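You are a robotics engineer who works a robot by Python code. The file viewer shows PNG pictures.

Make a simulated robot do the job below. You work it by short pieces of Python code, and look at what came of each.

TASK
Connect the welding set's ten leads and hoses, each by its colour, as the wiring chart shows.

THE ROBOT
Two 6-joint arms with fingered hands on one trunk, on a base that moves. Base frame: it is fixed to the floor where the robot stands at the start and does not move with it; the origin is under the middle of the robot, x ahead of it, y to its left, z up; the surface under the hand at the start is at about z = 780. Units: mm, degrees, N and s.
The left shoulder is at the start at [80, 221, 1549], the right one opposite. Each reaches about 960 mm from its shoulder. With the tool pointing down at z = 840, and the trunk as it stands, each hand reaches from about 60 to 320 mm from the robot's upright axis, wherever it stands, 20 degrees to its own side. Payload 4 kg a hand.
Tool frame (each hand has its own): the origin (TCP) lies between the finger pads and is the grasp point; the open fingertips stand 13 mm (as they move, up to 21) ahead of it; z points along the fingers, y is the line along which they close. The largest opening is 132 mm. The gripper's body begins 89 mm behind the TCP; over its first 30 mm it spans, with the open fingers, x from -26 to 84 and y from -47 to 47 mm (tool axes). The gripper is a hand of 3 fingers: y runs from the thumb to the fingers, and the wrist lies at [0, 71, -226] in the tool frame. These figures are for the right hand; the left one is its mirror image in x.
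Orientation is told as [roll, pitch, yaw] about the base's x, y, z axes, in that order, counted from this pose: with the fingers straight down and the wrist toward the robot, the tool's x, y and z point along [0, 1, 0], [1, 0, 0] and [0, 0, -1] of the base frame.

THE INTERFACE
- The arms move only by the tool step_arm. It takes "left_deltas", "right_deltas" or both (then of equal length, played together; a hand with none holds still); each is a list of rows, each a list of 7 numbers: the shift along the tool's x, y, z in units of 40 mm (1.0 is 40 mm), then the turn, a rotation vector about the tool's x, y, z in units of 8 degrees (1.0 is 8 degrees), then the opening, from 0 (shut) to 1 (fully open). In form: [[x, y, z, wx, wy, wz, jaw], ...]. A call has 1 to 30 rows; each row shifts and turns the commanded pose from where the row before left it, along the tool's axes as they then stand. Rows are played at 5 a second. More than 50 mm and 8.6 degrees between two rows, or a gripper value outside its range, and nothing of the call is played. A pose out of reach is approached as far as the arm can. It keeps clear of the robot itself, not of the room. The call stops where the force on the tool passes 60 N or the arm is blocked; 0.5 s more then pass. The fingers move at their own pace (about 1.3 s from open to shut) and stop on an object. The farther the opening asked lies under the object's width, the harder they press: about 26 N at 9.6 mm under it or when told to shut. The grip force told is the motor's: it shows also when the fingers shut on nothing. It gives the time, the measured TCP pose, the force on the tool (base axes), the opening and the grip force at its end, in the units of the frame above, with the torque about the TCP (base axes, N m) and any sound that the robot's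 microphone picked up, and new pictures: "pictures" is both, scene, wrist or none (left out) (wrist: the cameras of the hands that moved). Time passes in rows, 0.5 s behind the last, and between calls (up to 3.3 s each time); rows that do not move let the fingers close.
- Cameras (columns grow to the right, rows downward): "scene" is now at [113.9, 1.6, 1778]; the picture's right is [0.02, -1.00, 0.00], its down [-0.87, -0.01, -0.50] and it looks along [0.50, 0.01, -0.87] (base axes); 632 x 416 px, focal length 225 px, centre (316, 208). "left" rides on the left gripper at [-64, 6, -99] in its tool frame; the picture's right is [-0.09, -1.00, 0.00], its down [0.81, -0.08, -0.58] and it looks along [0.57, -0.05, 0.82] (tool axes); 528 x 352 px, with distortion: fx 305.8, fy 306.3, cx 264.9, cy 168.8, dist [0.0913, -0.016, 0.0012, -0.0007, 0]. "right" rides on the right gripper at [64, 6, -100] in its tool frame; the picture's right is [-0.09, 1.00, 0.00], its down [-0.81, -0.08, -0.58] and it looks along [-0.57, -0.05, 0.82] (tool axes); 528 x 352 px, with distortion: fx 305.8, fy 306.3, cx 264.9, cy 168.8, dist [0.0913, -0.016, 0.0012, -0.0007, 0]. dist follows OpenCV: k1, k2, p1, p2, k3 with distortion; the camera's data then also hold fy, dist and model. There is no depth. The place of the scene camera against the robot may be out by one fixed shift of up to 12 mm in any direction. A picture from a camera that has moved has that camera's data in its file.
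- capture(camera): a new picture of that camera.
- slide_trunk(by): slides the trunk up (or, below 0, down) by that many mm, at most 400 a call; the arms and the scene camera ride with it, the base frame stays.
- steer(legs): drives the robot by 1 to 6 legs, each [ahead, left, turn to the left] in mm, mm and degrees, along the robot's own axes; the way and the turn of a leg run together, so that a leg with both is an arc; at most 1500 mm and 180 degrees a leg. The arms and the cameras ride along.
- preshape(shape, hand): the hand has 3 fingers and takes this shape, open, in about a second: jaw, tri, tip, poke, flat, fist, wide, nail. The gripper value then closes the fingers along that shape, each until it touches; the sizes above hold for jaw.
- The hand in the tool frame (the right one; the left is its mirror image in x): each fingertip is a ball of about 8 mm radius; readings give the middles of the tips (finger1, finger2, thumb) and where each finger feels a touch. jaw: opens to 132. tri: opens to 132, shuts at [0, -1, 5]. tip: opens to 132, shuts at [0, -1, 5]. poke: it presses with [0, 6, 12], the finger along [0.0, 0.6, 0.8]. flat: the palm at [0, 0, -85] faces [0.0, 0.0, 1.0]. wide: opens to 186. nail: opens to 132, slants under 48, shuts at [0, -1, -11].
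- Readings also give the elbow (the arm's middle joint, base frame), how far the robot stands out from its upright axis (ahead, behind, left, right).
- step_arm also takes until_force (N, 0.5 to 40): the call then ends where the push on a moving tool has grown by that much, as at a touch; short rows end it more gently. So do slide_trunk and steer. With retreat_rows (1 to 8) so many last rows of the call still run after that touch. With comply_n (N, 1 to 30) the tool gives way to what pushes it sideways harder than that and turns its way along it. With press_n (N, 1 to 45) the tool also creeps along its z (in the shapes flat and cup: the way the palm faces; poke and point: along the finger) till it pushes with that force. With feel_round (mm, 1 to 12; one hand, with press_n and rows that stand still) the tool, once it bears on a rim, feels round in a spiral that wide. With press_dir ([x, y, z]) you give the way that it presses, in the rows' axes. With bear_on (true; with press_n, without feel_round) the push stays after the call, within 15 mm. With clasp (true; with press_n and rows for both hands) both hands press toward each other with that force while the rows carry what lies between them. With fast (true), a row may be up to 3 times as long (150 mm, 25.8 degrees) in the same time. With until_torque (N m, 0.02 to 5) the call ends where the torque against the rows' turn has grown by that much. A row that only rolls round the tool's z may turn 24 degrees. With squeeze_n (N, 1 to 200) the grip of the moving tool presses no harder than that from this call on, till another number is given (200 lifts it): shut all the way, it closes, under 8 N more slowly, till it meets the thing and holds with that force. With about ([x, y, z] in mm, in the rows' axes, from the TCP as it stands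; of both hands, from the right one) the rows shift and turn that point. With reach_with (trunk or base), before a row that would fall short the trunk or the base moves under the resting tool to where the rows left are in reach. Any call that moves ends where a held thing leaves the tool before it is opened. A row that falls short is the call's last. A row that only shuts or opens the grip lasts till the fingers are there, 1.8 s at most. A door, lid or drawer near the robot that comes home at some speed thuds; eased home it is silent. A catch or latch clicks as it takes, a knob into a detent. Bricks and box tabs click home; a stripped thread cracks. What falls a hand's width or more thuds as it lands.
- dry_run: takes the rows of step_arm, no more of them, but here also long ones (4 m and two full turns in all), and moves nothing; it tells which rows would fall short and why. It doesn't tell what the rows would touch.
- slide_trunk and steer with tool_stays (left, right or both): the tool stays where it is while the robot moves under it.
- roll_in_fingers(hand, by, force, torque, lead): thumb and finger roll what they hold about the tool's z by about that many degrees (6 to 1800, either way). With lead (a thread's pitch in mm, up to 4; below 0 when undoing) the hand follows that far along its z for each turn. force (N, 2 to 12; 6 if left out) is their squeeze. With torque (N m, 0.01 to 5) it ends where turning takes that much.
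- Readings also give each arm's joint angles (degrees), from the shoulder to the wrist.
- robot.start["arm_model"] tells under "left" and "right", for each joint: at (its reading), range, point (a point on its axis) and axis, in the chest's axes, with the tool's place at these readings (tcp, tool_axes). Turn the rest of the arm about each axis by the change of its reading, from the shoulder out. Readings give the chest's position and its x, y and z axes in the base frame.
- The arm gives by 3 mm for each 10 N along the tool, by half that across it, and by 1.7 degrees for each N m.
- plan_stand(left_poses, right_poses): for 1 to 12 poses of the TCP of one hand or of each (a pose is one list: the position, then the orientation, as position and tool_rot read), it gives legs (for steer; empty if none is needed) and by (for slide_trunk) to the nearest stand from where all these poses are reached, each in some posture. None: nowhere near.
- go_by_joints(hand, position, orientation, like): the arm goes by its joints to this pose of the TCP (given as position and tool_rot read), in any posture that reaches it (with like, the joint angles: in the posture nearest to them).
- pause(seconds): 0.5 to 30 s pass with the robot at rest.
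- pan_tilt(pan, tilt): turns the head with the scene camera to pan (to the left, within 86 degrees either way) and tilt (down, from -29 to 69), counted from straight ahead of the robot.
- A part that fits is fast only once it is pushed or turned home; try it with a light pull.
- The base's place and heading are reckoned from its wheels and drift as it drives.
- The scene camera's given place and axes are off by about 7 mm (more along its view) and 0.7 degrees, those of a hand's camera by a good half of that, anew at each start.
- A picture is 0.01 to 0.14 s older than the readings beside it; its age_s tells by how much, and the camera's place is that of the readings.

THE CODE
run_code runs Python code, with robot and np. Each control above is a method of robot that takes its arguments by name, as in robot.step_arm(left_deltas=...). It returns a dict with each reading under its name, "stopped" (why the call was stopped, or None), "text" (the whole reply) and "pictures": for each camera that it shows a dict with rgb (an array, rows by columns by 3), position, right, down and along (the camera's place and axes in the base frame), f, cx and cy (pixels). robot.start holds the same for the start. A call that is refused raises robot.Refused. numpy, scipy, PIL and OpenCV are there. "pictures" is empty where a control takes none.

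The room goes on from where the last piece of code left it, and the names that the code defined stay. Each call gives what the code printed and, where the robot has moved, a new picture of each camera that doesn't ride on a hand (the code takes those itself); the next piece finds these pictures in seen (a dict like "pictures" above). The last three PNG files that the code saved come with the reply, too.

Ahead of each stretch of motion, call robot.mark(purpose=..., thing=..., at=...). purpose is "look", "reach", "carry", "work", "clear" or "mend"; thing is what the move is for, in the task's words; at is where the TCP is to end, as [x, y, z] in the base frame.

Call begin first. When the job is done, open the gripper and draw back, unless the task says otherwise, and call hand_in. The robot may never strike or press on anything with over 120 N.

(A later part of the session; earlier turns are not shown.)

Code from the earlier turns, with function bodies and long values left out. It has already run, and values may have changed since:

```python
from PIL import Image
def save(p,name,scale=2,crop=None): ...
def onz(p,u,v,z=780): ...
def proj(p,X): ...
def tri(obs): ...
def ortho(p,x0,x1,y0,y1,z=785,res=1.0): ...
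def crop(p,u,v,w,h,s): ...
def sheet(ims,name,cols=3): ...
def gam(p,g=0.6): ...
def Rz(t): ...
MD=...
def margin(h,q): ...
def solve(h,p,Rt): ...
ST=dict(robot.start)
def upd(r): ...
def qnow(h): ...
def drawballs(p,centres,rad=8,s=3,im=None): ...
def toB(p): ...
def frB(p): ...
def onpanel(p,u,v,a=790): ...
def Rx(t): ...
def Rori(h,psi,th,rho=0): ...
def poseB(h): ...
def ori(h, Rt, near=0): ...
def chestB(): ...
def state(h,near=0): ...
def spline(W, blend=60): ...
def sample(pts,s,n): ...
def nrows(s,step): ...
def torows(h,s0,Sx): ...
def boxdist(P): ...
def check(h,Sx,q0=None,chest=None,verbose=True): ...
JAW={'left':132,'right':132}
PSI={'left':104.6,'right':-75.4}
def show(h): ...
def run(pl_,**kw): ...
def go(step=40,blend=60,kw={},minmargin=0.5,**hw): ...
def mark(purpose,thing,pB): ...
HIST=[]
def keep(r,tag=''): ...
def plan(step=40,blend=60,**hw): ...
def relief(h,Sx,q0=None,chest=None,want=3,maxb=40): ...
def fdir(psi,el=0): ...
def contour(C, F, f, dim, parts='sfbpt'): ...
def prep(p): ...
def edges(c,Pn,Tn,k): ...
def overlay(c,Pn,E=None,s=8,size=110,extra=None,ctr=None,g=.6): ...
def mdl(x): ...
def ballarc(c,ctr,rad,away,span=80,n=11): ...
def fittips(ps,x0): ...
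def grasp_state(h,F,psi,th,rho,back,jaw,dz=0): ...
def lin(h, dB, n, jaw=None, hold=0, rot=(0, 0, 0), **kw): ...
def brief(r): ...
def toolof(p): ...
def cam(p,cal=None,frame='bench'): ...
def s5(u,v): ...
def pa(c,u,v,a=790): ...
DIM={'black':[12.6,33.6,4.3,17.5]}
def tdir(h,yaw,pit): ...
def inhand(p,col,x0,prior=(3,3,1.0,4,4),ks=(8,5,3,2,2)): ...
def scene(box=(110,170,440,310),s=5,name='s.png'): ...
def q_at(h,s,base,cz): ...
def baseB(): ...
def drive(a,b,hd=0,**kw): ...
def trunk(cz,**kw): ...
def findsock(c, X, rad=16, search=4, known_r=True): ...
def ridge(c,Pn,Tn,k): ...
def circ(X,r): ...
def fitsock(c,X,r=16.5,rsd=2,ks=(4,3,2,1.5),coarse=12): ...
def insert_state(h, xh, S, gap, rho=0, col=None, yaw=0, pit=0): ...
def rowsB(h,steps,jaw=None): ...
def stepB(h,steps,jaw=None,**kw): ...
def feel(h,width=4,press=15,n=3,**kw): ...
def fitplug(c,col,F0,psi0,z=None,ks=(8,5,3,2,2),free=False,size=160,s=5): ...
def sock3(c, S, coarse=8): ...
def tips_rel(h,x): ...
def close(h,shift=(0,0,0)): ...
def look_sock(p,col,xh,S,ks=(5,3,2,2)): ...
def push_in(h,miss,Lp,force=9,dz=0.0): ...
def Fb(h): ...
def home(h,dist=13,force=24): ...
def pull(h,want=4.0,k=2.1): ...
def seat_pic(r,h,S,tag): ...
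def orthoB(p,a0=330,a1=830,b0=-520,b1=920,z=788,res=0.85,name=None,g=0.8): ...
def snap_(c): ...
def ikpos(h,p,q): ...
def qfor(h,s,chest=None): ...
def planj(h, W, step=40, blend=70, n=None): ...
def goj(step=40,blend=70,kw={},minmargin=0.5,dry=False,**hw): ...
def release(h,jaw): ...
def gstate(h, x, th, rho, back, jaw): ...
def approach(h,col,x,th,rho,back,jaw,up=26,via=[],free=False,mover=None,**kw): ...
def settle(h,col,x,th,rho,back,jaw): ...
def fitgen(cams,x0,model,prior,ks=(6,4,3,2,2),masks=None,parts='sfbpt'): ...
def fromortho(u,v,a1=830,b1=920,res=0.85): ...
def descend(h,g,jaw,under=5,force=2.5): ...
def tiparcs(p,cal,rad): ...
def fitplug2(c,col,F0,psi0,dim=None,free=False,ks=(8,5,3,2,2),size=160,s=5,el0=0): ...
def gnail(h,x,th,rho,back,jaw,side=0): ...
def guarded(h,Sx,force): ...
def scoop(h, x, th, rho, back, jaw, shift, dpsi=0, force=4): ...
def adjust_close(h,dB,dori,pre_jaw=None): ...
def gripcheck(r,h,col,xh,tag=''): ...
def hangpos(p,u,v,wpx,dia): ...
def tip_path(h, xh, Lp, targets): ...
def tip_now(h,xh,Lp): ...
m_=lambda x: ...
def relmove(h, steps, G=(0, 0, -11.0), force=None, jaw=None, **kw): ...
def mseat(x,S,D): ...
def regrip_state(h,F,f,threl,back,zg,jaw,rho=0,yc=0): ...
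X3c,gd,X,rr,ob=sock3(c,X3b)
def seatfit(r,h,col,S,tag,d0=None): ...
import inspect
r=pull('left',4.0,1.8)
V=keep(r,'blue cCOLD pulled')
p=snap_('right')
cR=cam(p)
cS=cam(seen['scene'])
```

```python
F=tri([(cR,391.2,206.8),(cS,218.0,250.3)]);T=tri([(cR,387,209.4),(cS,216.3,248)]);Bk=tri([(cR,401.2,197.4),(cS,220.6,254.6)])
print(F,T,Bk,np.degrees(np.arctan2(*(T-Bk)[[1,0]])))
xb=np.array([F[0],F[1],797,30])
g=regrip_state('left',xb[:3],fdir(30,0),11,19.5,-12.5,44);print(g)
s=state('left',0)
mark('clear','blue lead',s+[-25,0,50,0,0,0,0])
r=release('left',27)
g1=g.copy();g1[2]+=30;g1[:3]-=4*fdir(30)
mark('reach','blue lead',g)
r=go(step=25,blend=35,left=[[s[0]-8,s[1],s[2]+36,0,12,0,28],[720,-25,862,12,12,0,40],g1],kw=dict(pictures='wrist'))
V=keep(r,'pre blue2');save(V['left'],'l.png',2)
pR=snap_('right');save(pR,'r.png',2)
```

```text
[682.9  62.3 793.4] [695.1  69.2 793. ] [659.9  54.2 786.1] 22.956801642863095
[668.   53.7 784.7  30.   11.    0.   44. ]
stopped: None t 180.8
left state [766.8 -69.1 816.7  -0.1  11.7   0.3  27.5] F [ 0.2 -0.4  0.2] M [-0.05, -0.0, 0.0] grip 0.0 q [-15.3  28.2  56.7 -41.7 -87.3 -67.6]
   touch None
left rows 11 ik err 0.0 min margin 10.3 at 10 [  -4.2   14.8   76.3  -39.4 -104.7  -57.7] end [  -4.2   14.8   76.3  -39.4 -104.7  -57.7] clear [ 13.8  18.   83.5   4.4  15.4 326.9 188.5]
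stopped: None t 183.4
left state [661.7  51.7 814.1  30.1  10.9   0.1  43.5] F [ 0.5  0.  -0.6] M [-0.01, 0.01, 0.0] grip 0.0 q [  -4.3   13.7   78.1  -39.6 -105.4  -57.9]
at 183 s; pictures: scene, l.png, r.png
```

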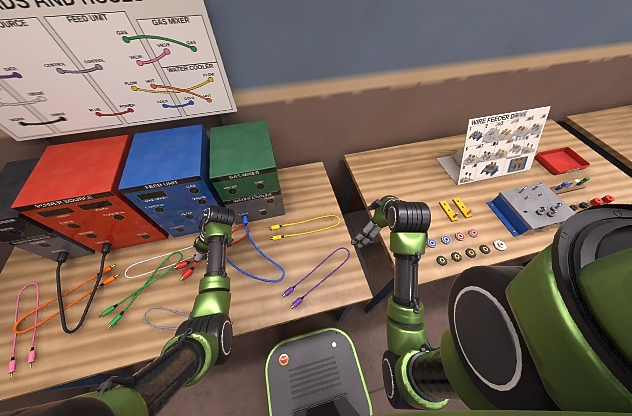

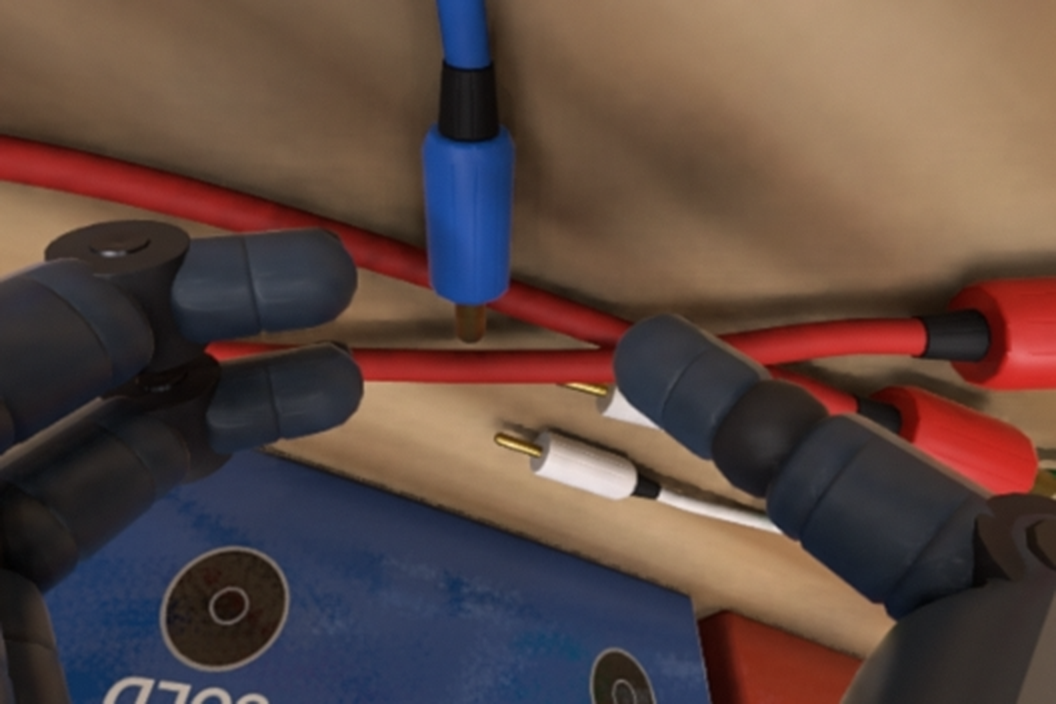

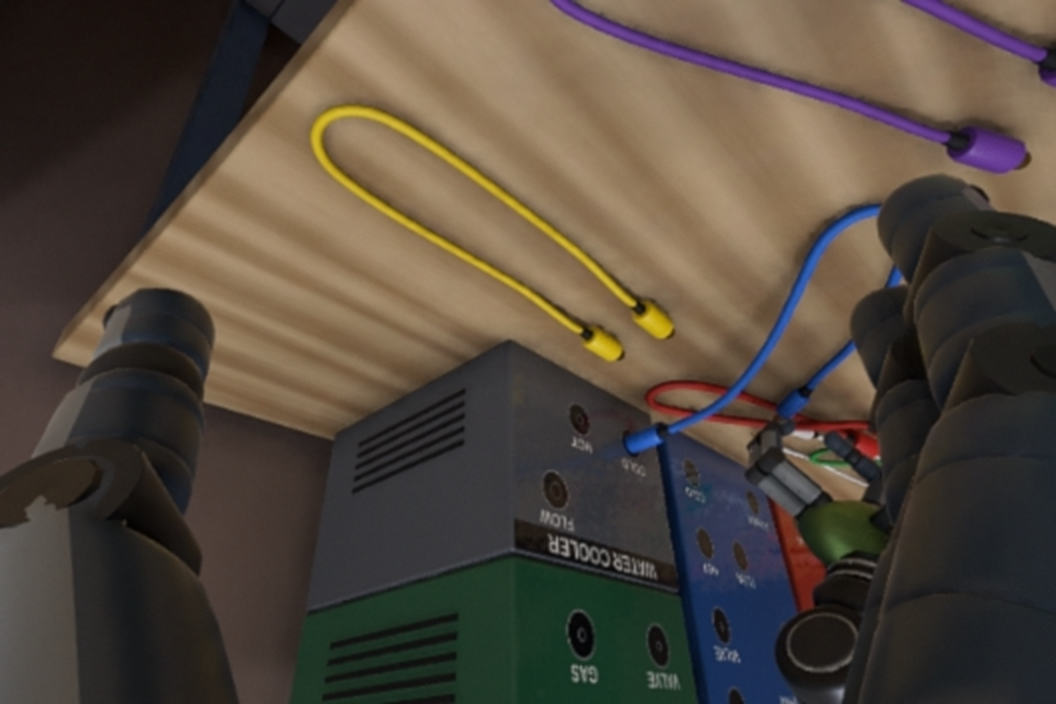

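```python
cL=cam(V['left']);cR=cam(pR)
def fit3(cams,col,F0,psi0,el0=0,prior=(8,8,6,15,8),ks=(8,5,3,2,2),size=160,s=5):
    m=lambda x:(x[:3],fdir(x[3],x[4]),DIM[col])
    x,sd,obs=fitgen(cams,[*F0,psi0,el0],m,prior,ks)
    return x,sd,[overlay(c,contour(c['position'],*m(x))[0],o[0],s=s,size=size) for c,o in zip(cams,obs)]
F0=onz(cL,235,147,797);print(F0)
x,sd,ims=fit3([cL],'blue',F0,30,10);print(x,sd)
x2,sd2,ims2=fit3([cL,cR],'blue',x[:3],x[3],x[4],ks=(3,2,2));print(x2,sd2)
sheet(ims+ims2,'z.png',3)
for uv in [(100,93),(170,120),(210,132),(260,150),(310,168)]: print('red',onz(cL,*uv,784.5))
for uv in [(200,181),(260,183),(300,183)]: print('red2',onz(cL,*uv,792))
```

```text
[673.   53.2 797. ]
[671.5  51.7 794.5  32.1   4. ] [0.5 0.2 0.5 0.2 0.5]
[672.5  52.3 793.3  32.2   5.1] [0.2 0.1 0.2 0.2 0.4]
red [690.9  -3.5 784.5]
red [686.7  25.4 784.5]
red [682.1  43.6 784.5]
red [677.5  69.5 784.5]
red [672.4  98.5 784.5]
red2 [708.5  52.9 792. ]
red2 [691.2  79.2 792. ]
red2 [678.6  96.2 792. ]
at 183 s; pictures: none, as the robot has not moved
```

```python
xb=np.array([672.0,52.0,792.3,32.1])
g=gnail('left',xb,17.5,0,19.5,30);print(g)
r=descend('left',g,30)
c=cam(keep(r,'at blue2')['left'])
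x,sd,ims=fit3([c],'blue',[672,52,794],32,4.5,prior=(4,4,1.5,8,3),ks=(5,3,2,2));print(x,sd);tips_rel('left',x)
sheet(ims,'z.png',1);save(HIST[-1],'l.png',2)
```

```text
[658.2  43.4 782.   32.1  17.5   0.   30. ]
left rows 13 ik err 0.0 min margin 10.7 at 0 [  -4.7   13.9   76.5  -39.7 -104.3  -55.9] end [ -7.1  12.2  72.4 -40.7 -99.1 -45.9] clear [115.5 103.4 173.7 108.9  78.6 405.  259.3]
stopped: stopped in row 13 (left hand): the force on the tool changed by as much as was asked; the commanded pose now lies on the row's line, as far along as the tool got t 186.5
   stopped in row 13 (left hand): the force on the tool changed by as much as was asked; the commanded pose now lies on the row's line, as far along as the tool got
left state [658.7  44.2 781.1  31.8  17.2  -0.3  30.1] F [-0.1 -1.4  1.2] M [-0.06, 0.03, 0.03] grip 0.1 q [  -7.    11.3   74.9  -40.6 -100.1  -47.2]
   touch [[-15.8, 17.7, -3.0], None, None]
[674.8  52.6 794.9  30.9   7.4] [1.3 0.8 0.8 0.4 0.7]
   along -31.9 side -22.6 up -7.0
   along -9.5 side -22.8 up -0.2
   along -22.0 side 25.4 up -2.6
at 187 s; pictures: scene, z.png, l.png
```

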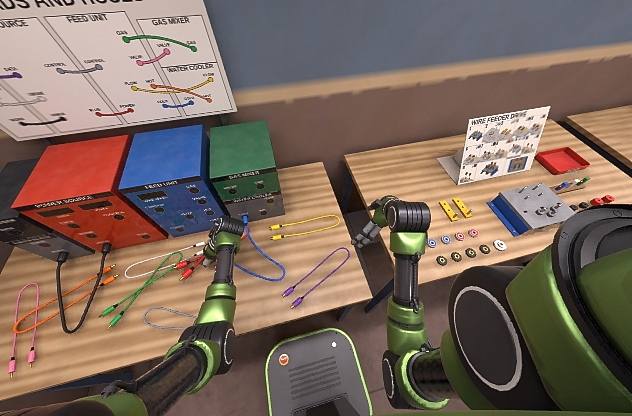

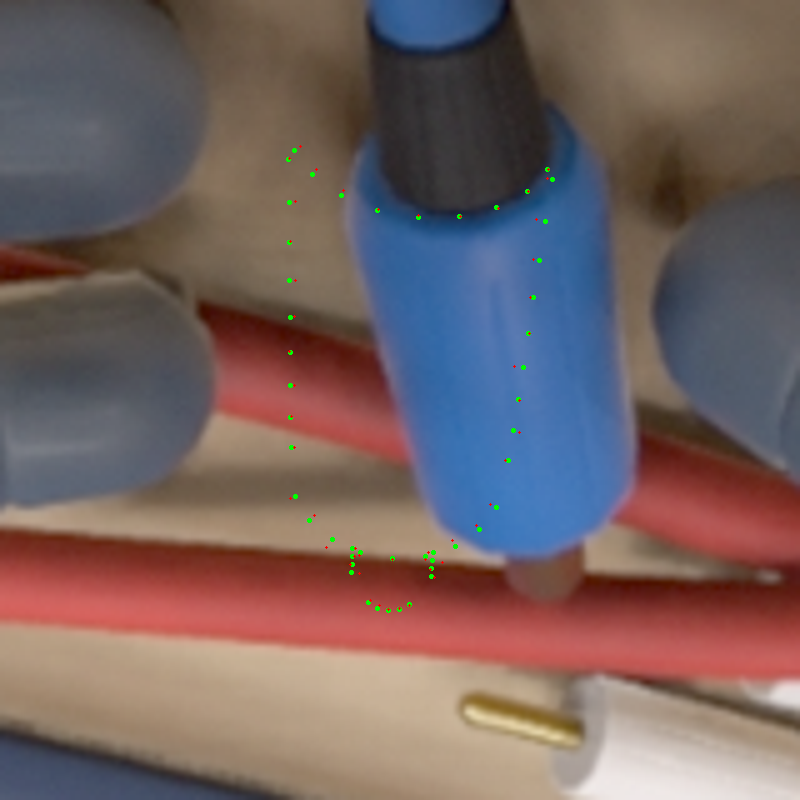

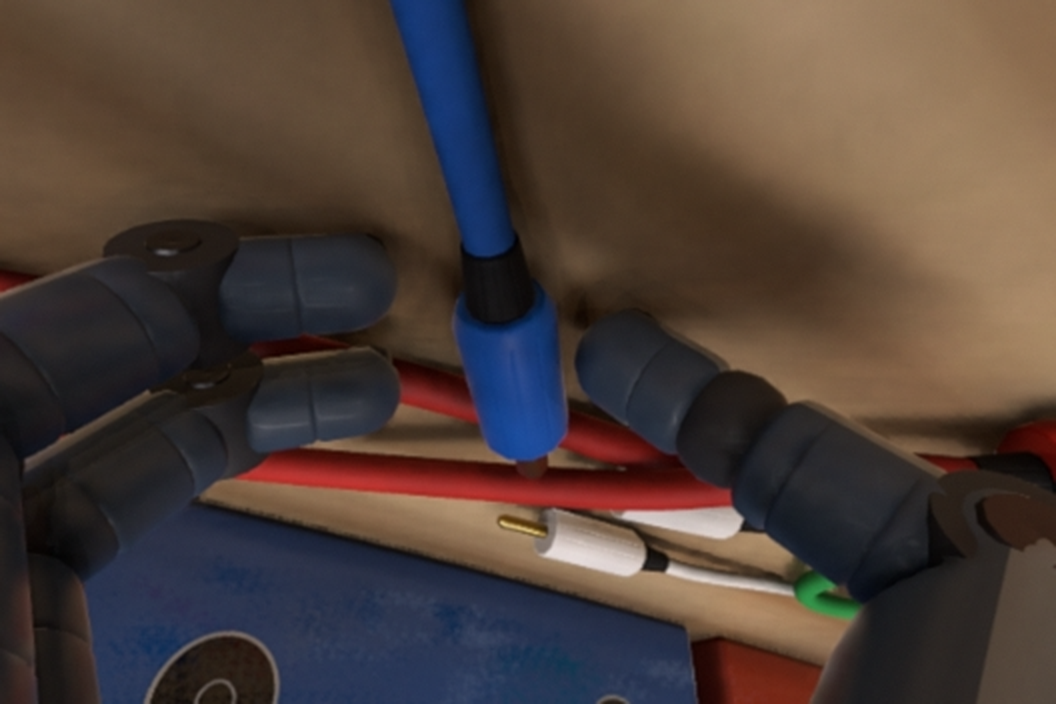

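```python
x,sd,ims=fit3([c],'blue',[668.5,58.5,793.5],38,4,prior=(6,6,2.5,8,4),ks=(10,6,4,3,2,2));print(x,sd);tips_rel('left',x)
sheet(ims,'z.png',1)
xh,sd,im=inhand(HIST[-1],'blue',[18.5,-7,-10,5,12],prior=(5,5,3,8,6),ks=(10,6,4,3,2,2));print(xh,sd,ST['left_fingertips'])
```

```text
[668.1  60.2 794.6  43.6   6.3] [0.5 0.4 0.3 0.2 0.3]
   along -36.5 side -25.3 up -6.6
   along -14.6 side -30.3 up 0.1
   along -16.3 side 19.5 up -2.2
[  8.9  -7.4 -17.1  -4.5  19.2] [0.6 0.1 0.5 0.2 0.3] [[-11.5, 23.5, -10.6], [11.9, 24.0, -10.4], [0.0, -24.4, -11.9]]
at 187 s; pictures: z.png
```

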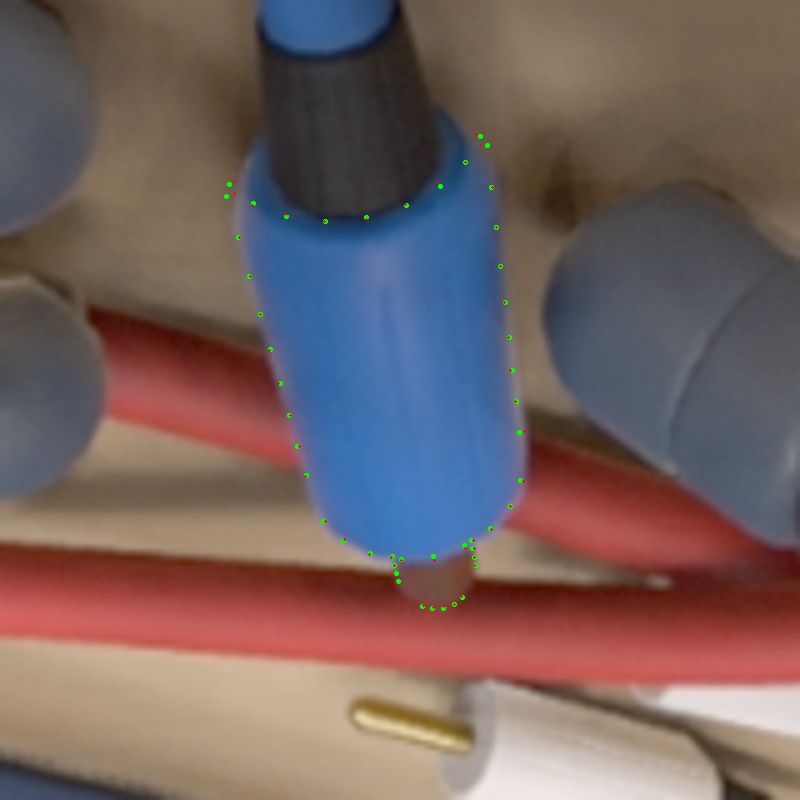

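```python
r=stepB('left',[[0,0,0]],squeeze_n=15,pictures='none') if False else None
h='left'
s=state(h,PSI[h]);s[6]=JAW[h];s2=s.copy();R1=Rori(h,*s[3:6]);s2[3:6]+=[6,0,0];R2=Rori(h,*s2[3:6]);G=np.array([0,0,-11.])
s2[:3]+=np.array([-1.9,4.0,0.6])+R1@G-R2@G;s3=s2.copy();s3[6]=0
r=upd(robot.step_arm(left_deltas=torows(h,s,[s2,s3,s3]),squeeze_n=15,pictures='wrist'));JAW[h]=0;PSI[h]=s2[3];brief(r);show(h)
xh,im=gripcheck(r,'left','blue',[18.5,0,-9,0,11],'blue2 closed');sheet([im],'z.png',1);save(HIST[-1],'l.png',2)
```

```text
stopped: None t 188.1
left state [655.6  48.6 781.9  38.1  17.4   0.2  11.7] F [-0.6  0.6  0.3] M [-0.01, 0.02, 0.01] grip 14.7 q [  -6.7   12.6   73.1  -39.6 -103.6  -42.2]
   inhand [20.9 -3.2 -6.4 -8.4 10.6] axis beyond tips [-1.5, 2.7, 3.0] tips [[-11.6, 15.7, -11.3], [11.7, 12.8, -11.3], [0.4, -13.8, -12.9]] touch [[-8.9, 9.7, -10.8], [9.3, 7.9, -7.9], [0.6, -8.2, -10.5]]
at 188 s; pictures: scene, z.png, l.png
```

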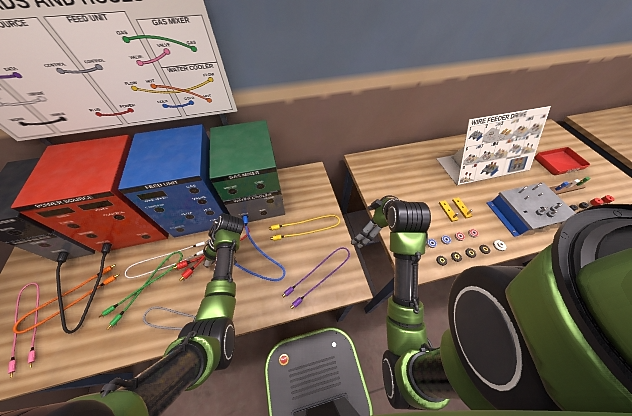

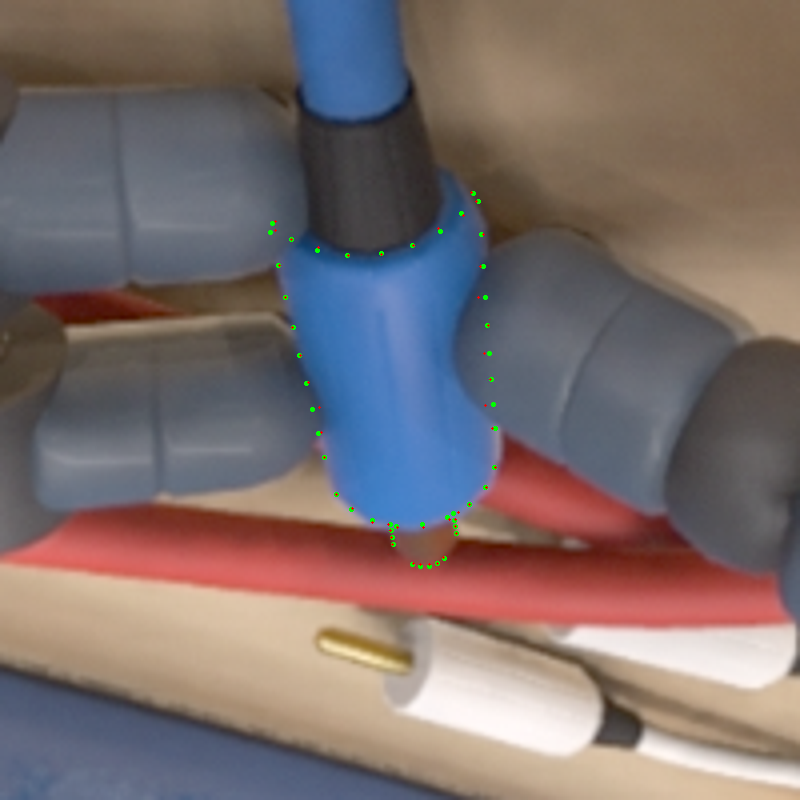

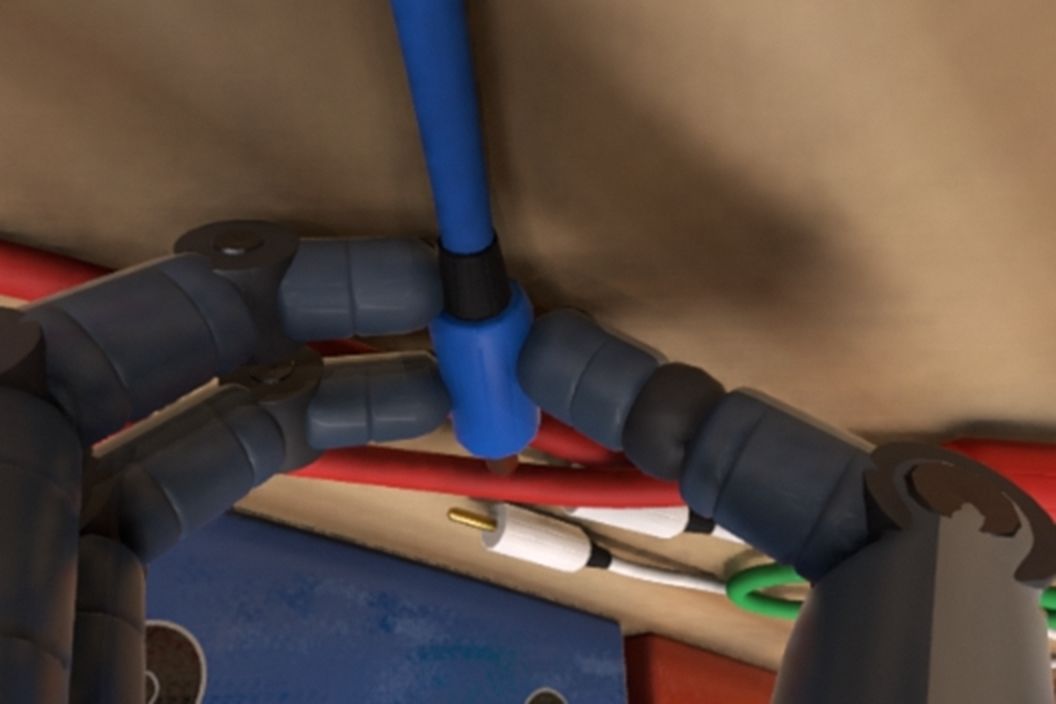

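```python
X3,gd,X,rr,ob=sock3(cL,np.array([785,47,831.]),coarse=12);print(X3,gd,X,X3c)
S=np.array([X3c[0],X3[1],X3c[2]])
gi=insert_state('left',xh,S,16.7+13);print(gi)
s=state('left',PSI['left'])
mark('carry','blue lead',insert_state('left',xh,S,0))
r=go(step=22,blend=30,left=[[s[0]+6,s[1]+2,s[2]+26,s[3]-6,s[4],0,0],[gi[0]-22,gi[1],gi[2]+1,gi[3]+3,gi[4]+1,gi[5],0],gi],kw=dict(pictures='wrist'))
V=keep(r,'blue2 pre');xh,X3,tip,f=look_sock(V['left'],'blue',xh,S);save(V['left'],'l.png',2);print(r['left_touch'],ST['left_fingertips'])
```

```text
[782.8  46.  831.4] 1.0 [785.   46.3 830.6] [784.5 -68.3 830.8]
[735.2  45.6 820.7  -8.3  10.6  -0.    0. ]
left rows 15 ik err 0.0 min margin 12.0 at 0 [  -6.5   13.1   72.7  -39.9 -103.   -43.4] end [ -2.5  18.3  72.4 -39.6 -78.7 -88.3] clear [ 41.6  49.1 112.   34.8  50.9 378.2 232.1]
stopped: None t 191.8
left state [736.1  45.1 819.7  -8.   10.8   0.   11.6] F [-0.4 -0.6 -0.7] M [-0.02, -0.01, -0.01] grip 14.7 q [ -2.7  17.4  74.  -39.6 -79.2 -88. ]
inhand [23.4 -3.9 -5.4 -9.9  6.8] | socket [784.5  47.3 829.8] by size [784.5  47.3 829.8] good 0.85 | tip [774.5  46.1 829.7] dir [1.9 3.9] | miss [10.   1.2  0.1] [10.   1.2  0.1]
[[-9.0, 8.3, -10.3], [9.3, 7.5, -8.2], [1.0, -8.1, -11.9]] [[-11.9, 14.1, -11.4], [11.7, 12.8, -11.3], [0.4, -13.8, -12.9]]
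at 192 s; pictures: scene, z.png, l.png
```

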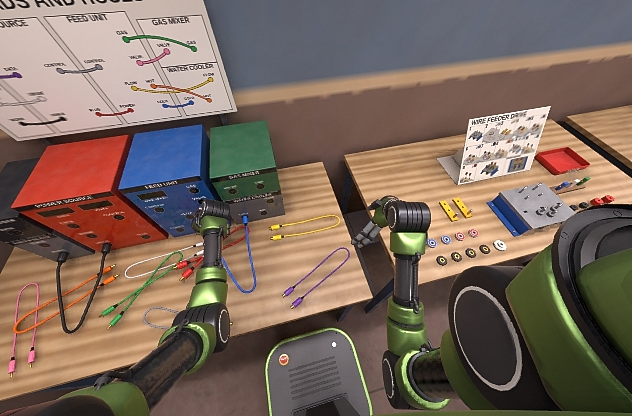

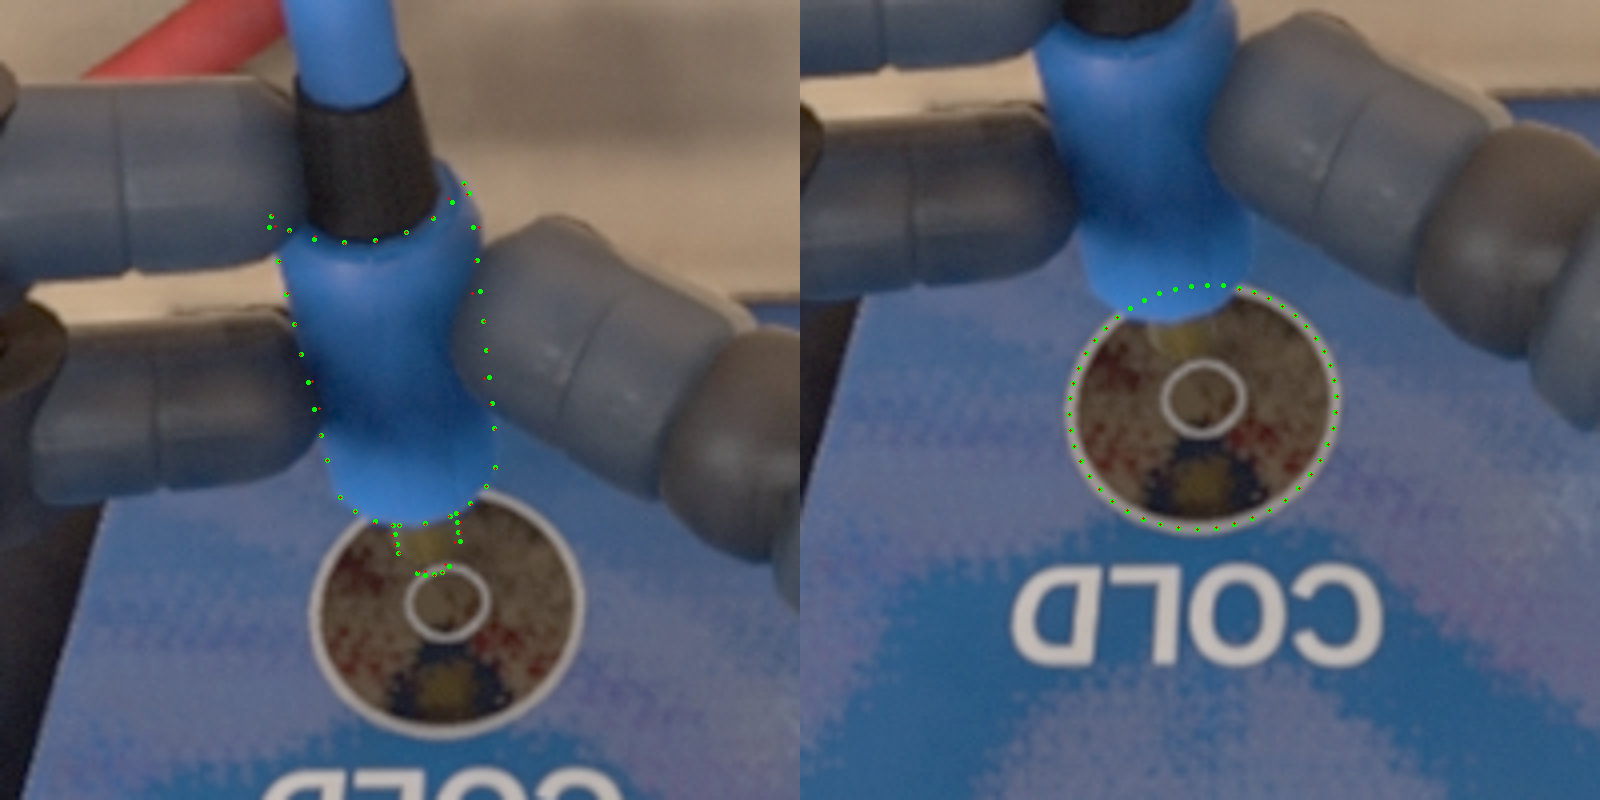

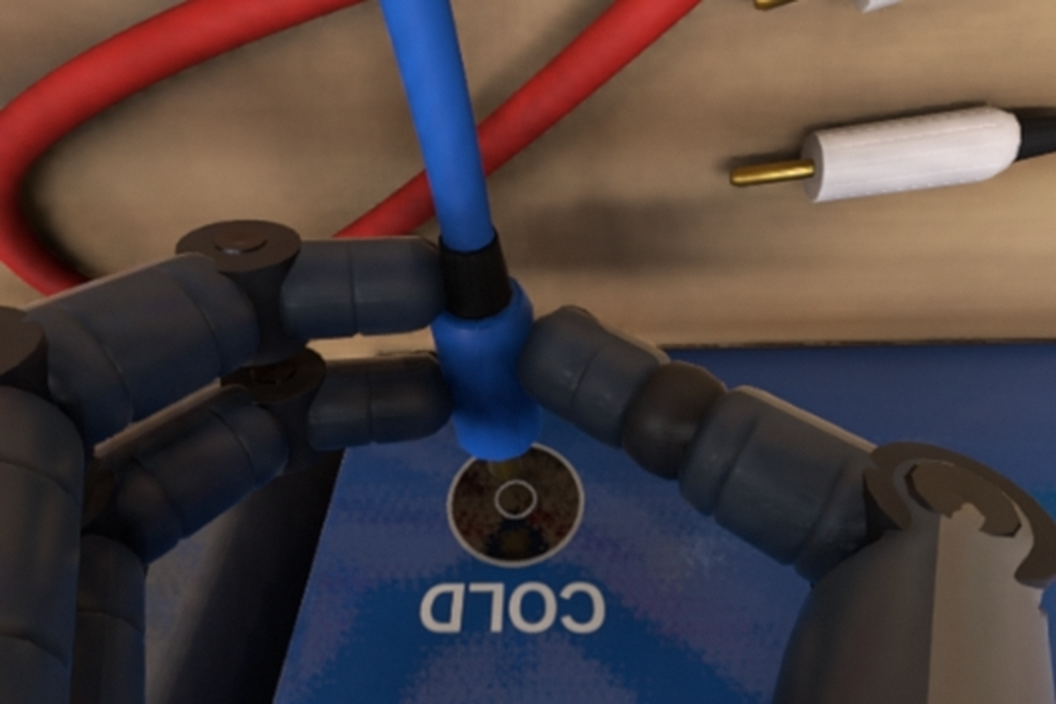

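```python
def aim_push(h,xh,col,X3,dpsi=0,dth=0,drho=0,force=9,extra=3,dz=0,db=0,**kw):
    # carries the pin's tip onto the socket's axis, turning about the tip, then pushes along the axis
    Lp=DIM[col][3];G=np.array(xh[:3])+tdir(h,xh[3],xh[4])*Lp
    p,Rt=poseB(h);m=np.array(X3)+[0,db,dz]-(p+Rt@G);n=max(2,int(np.ceil((m[0]-3)/4.5)))
    st=[[(m[0]-3)/n,m[1]/n,m[2]/n,dpsi/n,dth/n,drho/n]]*n+[[1.2,0,0,0,0,0]]*4+[[2.0,0,0,0,0,0]]*int((Lp+extra-1.8)/2+.5)
    r=relmove(h,st,G,force,**kw);PSI[h]=state(h,PSI[h])[3]
    p,Rt=poseB(h);dep=(p+Rt@G-X3)[0];print('   depth',round(dep,1),'heard' in r['text'] and [l for l in r['text'].split('\n') if 'heard' in l])
    return r,dep
mark('work','blue lead',insert_state('left',xh,X3,0))
Xf=X3.copy()
r,dep=aim_push('left',xh,'blue',X3,dpsi=-1.2,dth=-1.7,force=9)
V=keep(r,'blue2 push');xh2,X3b,tip,f=look_sock(V['left'],'blue',xh,X3);save(V['left'],'l.png',2)
```

```text
stopped: stopped in row 15 (left hand): the force on the tool changed by as much as was asked; the commanded pose now lies on the row's line, as far along as the tool got t 195.5
   stopped in row 15 (left hand): the force on the tool changed by as much as was asked; the commanded pose now lies on the row's line, as far along as the tool got
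left state [759.   47.1 821.4  -9.3   9.   -0.3  11.8] F [-2.7  0.6  1.1] M [0.0, -0.05, 0.03] grip 14.8 q [ -2.2  22.3  67.1 -39.2 -78.  -89.3]
   touch [[-9.6, 8.6, -10.3], [8.6, 6.9, -6.9], [1.0, -7.2, -10.4]] tips [[-11.9, 14.1, -11.4], [12.8, 13.0, -12.1], [0.0, -14.5, -12.1]] front 777.2
   depth 13.9 False
inhand [ 23.2  -4.4  -6.4 -10.8   5.2] | socket [784.5  47.9 831.7] by size [785.2  47.8 831.2] good 0.58 | tip [797.8  48.4 831.9] dir [1.5 3.7] | miss [-13.3  -0.5  -0.2] [-12.6  -0.6  -0.7]
at 195 s; pictures: scene, z.png, l.png
```

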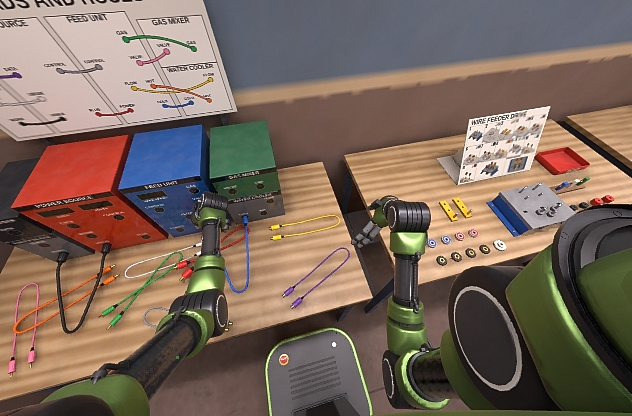

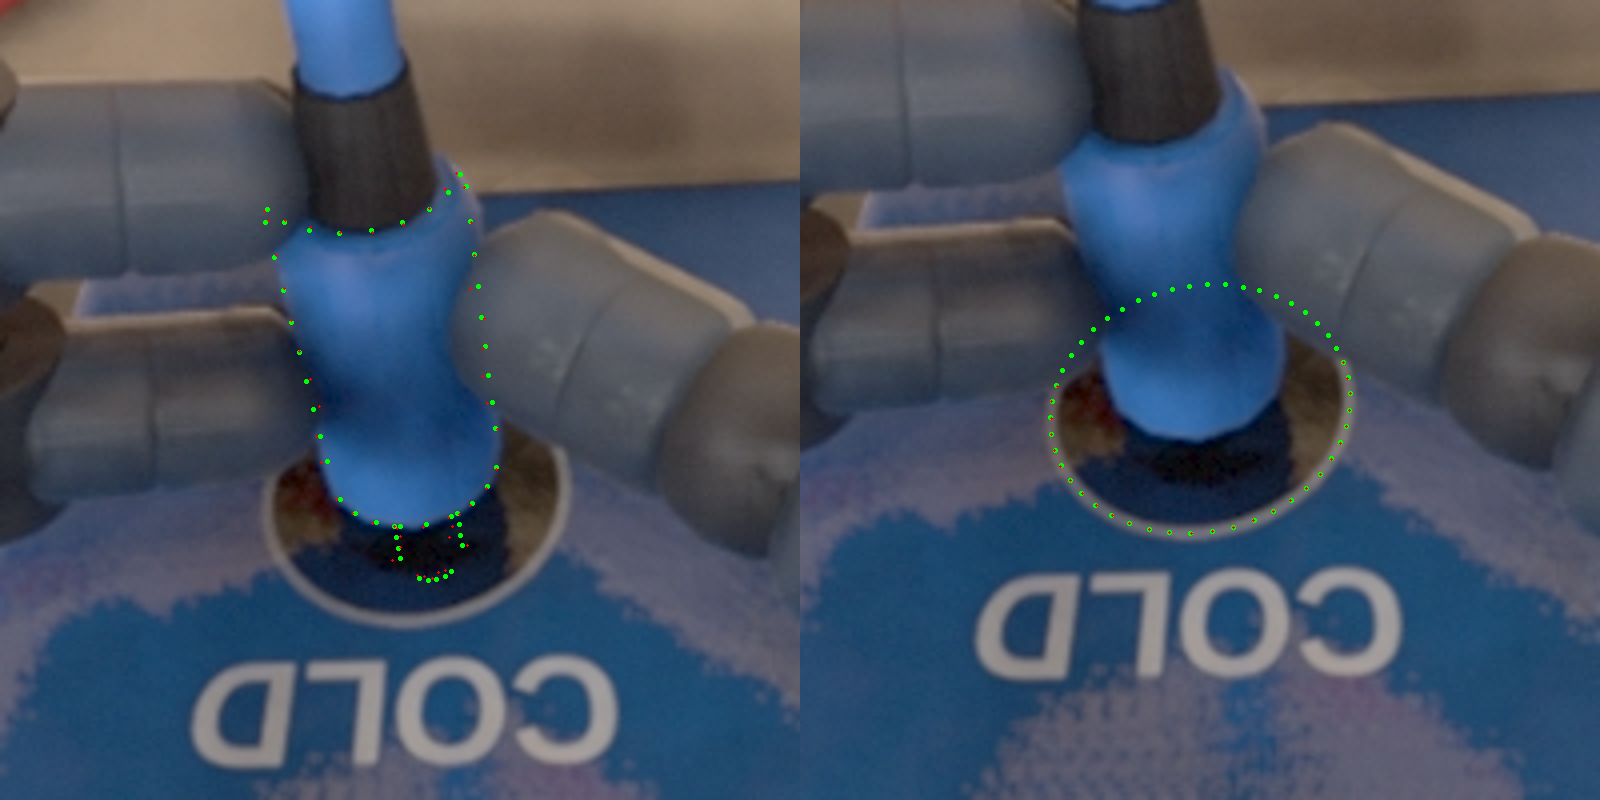

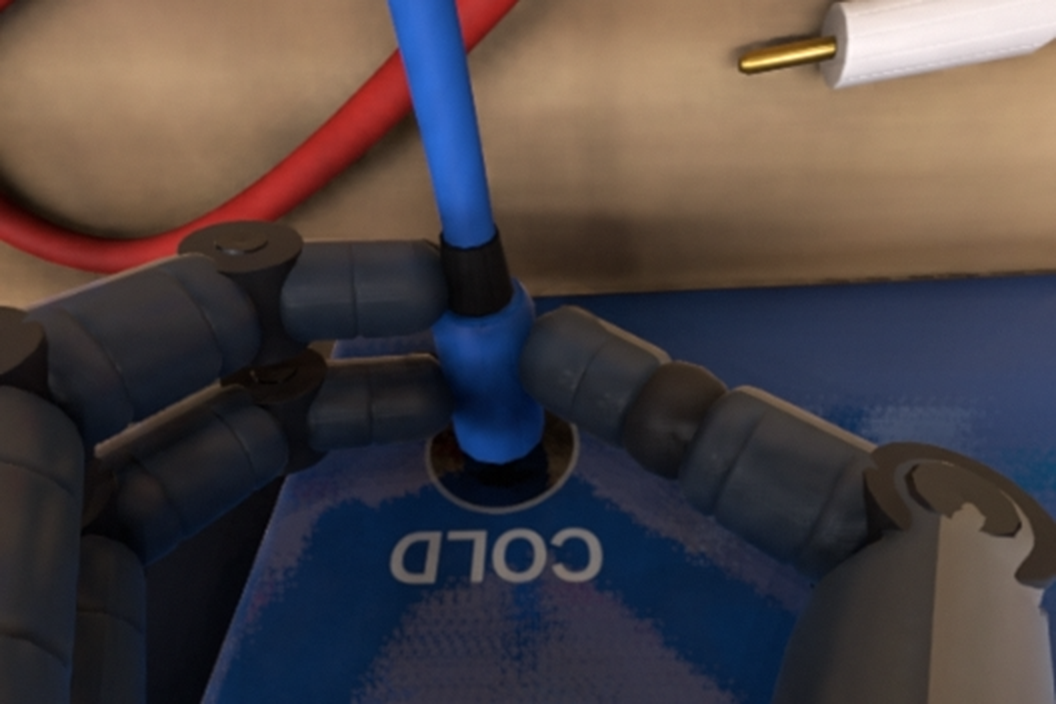

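```python
def home(h,dist=13,force=24,**kw):
    n=int(np.ceil(dist/1.5));r=stepB(h,[[dist/n,0,0]]*n,until_force=force,pictures='wrist',**kw)
    ok=('snap' in r['text'] or 'click' in r['text']);print('   snapped',ok,'front',round(ST['stands out'][0]+baseB()[0],1))
    return r,ok
r,ok=home('left',9,20,squeeze_n=200)
print([l for l in r['text'].split('\n') if 'heard' in l])
if ok: r=pull('left',3.5,1.9)
V=keep(r,'blue2 home');save(V['left'],'l.png',2)
```

```text
stopped: None t 197.3
   heard: snap
left state [763.7  46.6 820.4  -9.2   8.8  -0.2  11.4] F [-12.    0.6   1.4] M [0.02, -0.2, 0.08] grip 26.0 q [ -2.3  23.7  64.9 -39.3 -77.6 -88.9]
   touch [[-8.6, 9.2, -9.1], [7.5, 6.7, -6.7], [1.2, -7.9, -12.2]]
   snapped True front 783.1
['heard: snap']
stopped: None t 198.6
left state [762.5  47.2 822.1  -9.3   9.   -0.5  11.4] F [ 5.6  1.5 -1.5] M [-0.01, 0.08, 0.06] grip 25.4 q [ -2.2  22.8  66.6 -39.2 -77.9 -89.3]
   touch [[-9.0, 9.2, -8.7], [8.4, 7.1, -5.9], [0.5, -7.6, -11.2]]
   pull 5.6 N; moved -1.2
at 199 s; pictures: scene, l.png
```

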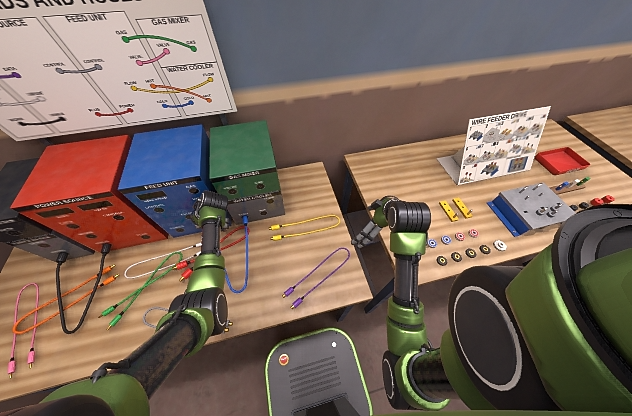

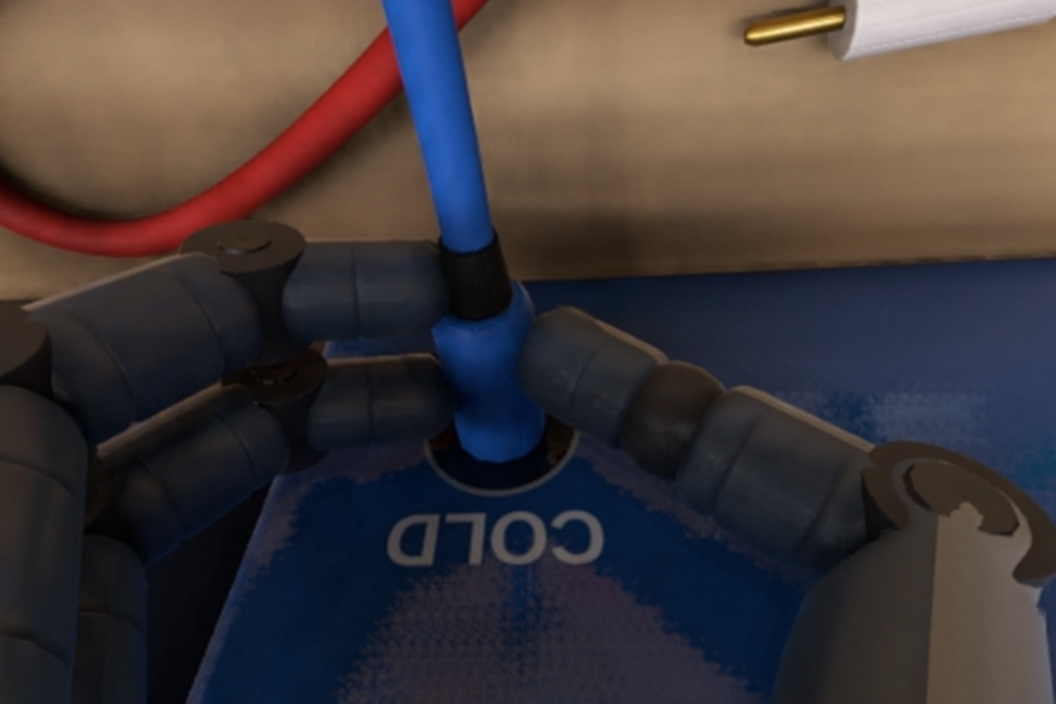

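```python
for h in ('left','right'): print(h,MD[h]['lo'],MD[h]['hi'])
print(len(HIST),[ (i,p['tag']) for i,p in enumerate(HIST) if 'hand' not in p][:12])
p0=[p for p in HIST if 'hand' not in p][0]
a=orthoB(p0);b=orthoB(seen['scene']);sheet([a,b],'o.png',1)
def q_at2(h,s,base,cz,hd=0):
    Rb=Rz(np.radians(hd));q=solve(h,Rb.T@(np.array(s[:3],float)-[base[0],base[1],cz])-[4,0,0],Rb.T@Rori(h,*s[3:6]))
    return None if q is None else (q.round(0).tolist(),round(margin(h,q)))
for bb in (0,100,200):
  for hd in (0,20,35):
    print(bb,hd,q_at2('right',[618,188,785,130,13,0],(110,bb),1400,hd),q_at2('right',[655,208,785,95,13,0],(110,bb),1400,hd))
```

```text
left [-107.  -66.   15. -164. -115. -172.] [107. 124. 147. 164. 115. 172.]
right [-107.  -66.   15. -164. -115. -172.] [107. 124. 147. 164. 115. 172.]
87 [(13, 'descend'), (34, 'cap'), (38, 'cap'), (44, 'cap'), (53, 'cap'), (63, 'cap'), (66, 'cap')]
0 0 ([-39.0, 23.0, 62.0, 15.0, -46.0, 177.0], -5) ([-43.0, 29.0, 53.0, -22.0, -45.0, -127.0], 38)
0 20 ([-20.0, 9.0, 82.0, 13.0, -51.0, -179.0], -7) ([-25.0, 14.0, 76.0, -21.0, -53.0, -128.0], 44)
0 35 ([-4.0, -0.0, 93.0, 13.0, -53.0, 180.0], -8) ([-10.0, 4.0, 88.0, -20.0, -55.0, -129.0], 43)
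100 0 ([-29.0, 13.0, 76.0, 22.0, -53.0, 166.0], 6) ([-34.0, 16.0, 72.0, -13.0, -48.0, -141.0], 31)
100 20 ([-9.0, 0.0, 92.0, 21.0, -56.0, 168.0], 4) ([-15.0, 3.0, 89.0, -13.0, -52.0, -141.0], 31)
100 35 ([10.0, -9.0, 101.0, 23.0, -58.0, 164.0], 8) ([2.0, -6.0, 99.0, -11.0, -53.0, -144.0], 28)
200 0 ([-17.0, 7.0, 85.0, 28.0, -60.0, 154.0], 18) ([-23.0, 8.0, 83.0, -3.0, -50.0, -156.0], 16)
200 20 ([6.0, -5.0, 98.0, 29.0, -63.0, 152.0], 20) ([-2.0, -4.0, 97.0, -2.0, -52.0, -158.0], 14)
200 35 ([27.0, -13.0, 105.0, 32.0, -66.0, 146.0], 26) ([18.0, -12.0, 105.0, 3.0, -51.0, -164.0], 8)
at 199 s; pictures: o.png
```

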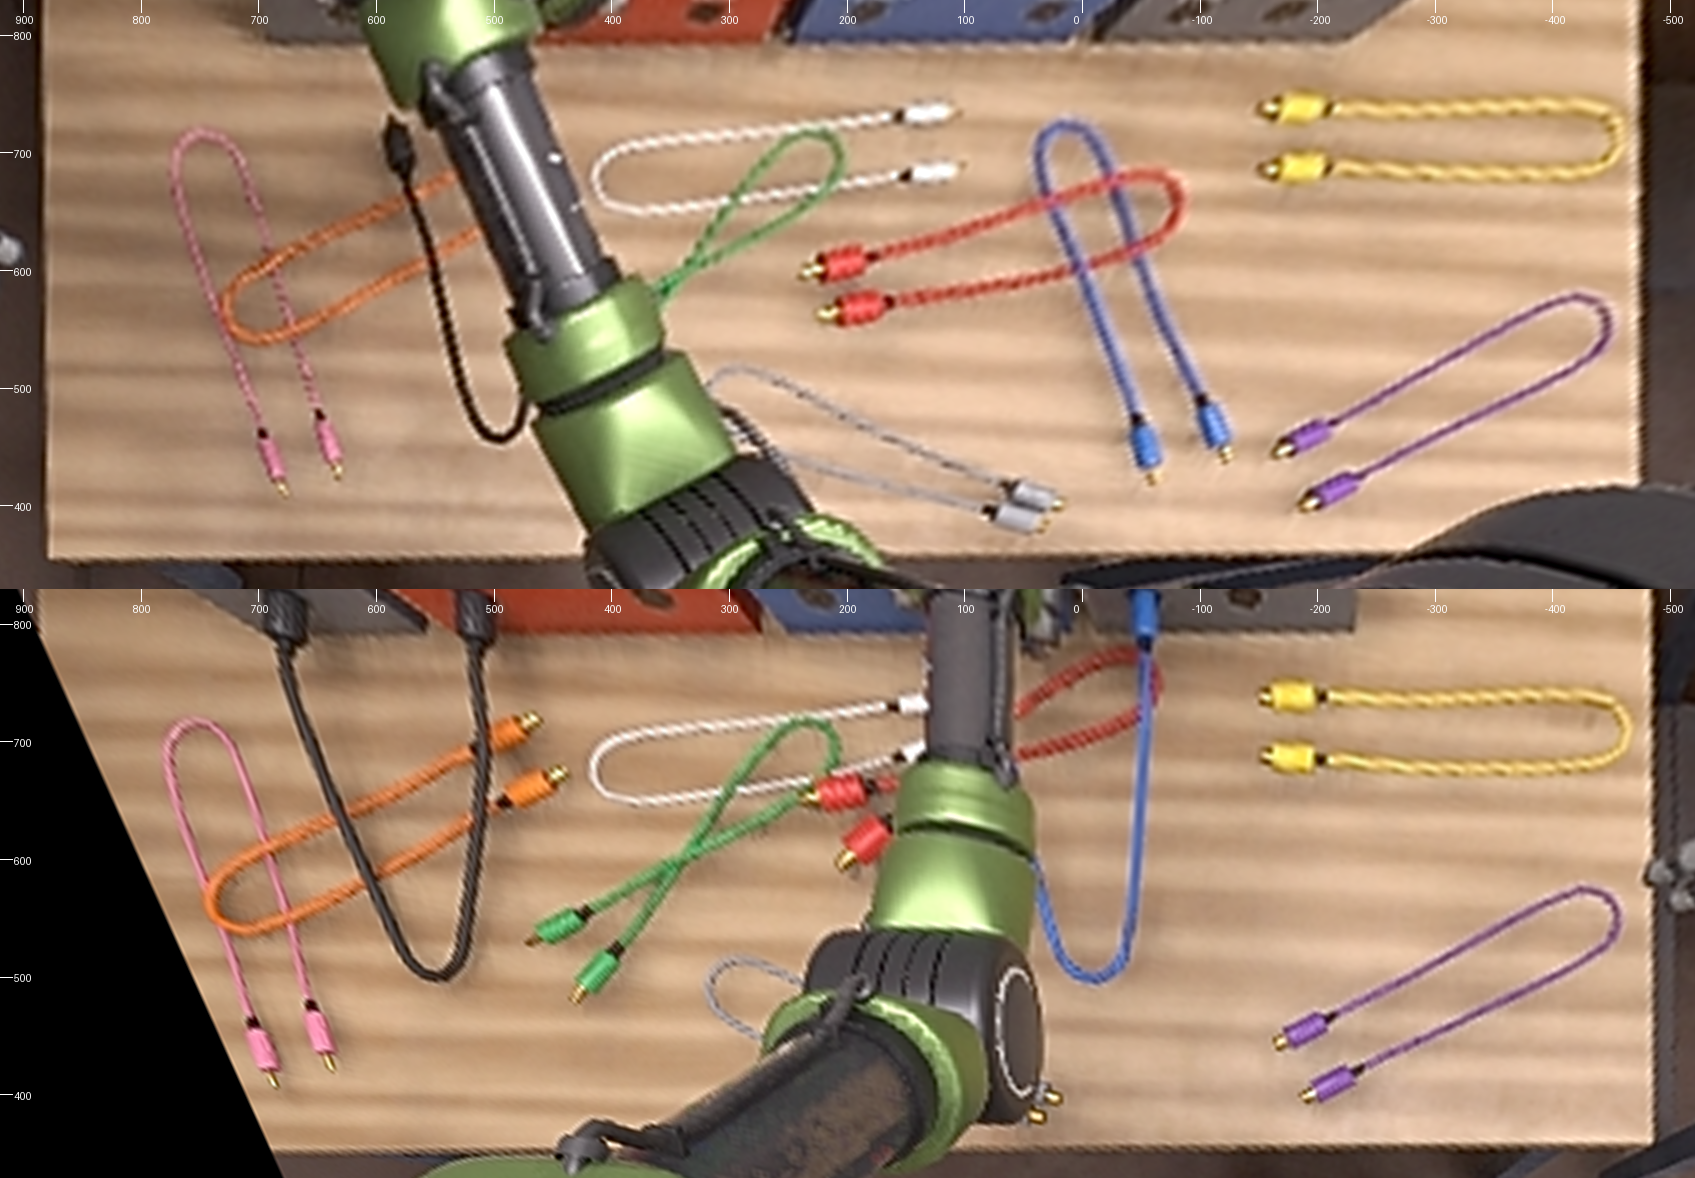

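```python
s=state('left',PSI['left'])
pk=[520,240,960,-30,12,0,60]
mark('clear','blue lead',np.array(pk))
r=release('left',26)
r=go(step=38,blend=50,left=[[s[0]-14,s[1],s[2]+45,s[3],11,0,28],[680,100,915,-14,12,0,45],pk],kw=dict(pictures='wrist'))
V=keep(r,'left park');save(V['left'],'l.png',2)
cL=cam(V['left'])
im=Image.fromarray(ortho(gam(cL,.8),540,800,-80,420,790,0.4));im.save('o.png')
```

```text
stopped: None t 200.7
left state [762.4  47.5 822.3  -9.5   9.   -0.4  26.3] F [0.3 1.  0.7] M [-0.01, 0.01, -0.02] grip 0.0 q [ -2.2  23.1  66.1 -39.2 -77.8 -89.3]
   touch None
left rows 12 ik err 0.0 min margin 17.5 at 11 [  37.8   -4.5  124.3   -5.5  -78.7 -154.5] end [  37.8   -4.5  124.3   -5.5  -78.7 -154.5] clear [ 14.4  21.5  85.3  10.2  23.  349.9 204. ]
stopped: None t 203.7
left state [515.6 237.7 959.6 -29.5  12.2   0.1  60. ] F [-0.3  0.9 -0.3] M [-0.03, -0.02, 0.02] grip 0.0 q [  38.3   -5.8  125.8   -5.3  -78.6 -154.5]
at 204 s; pictures: scene, l.png, o.png
```

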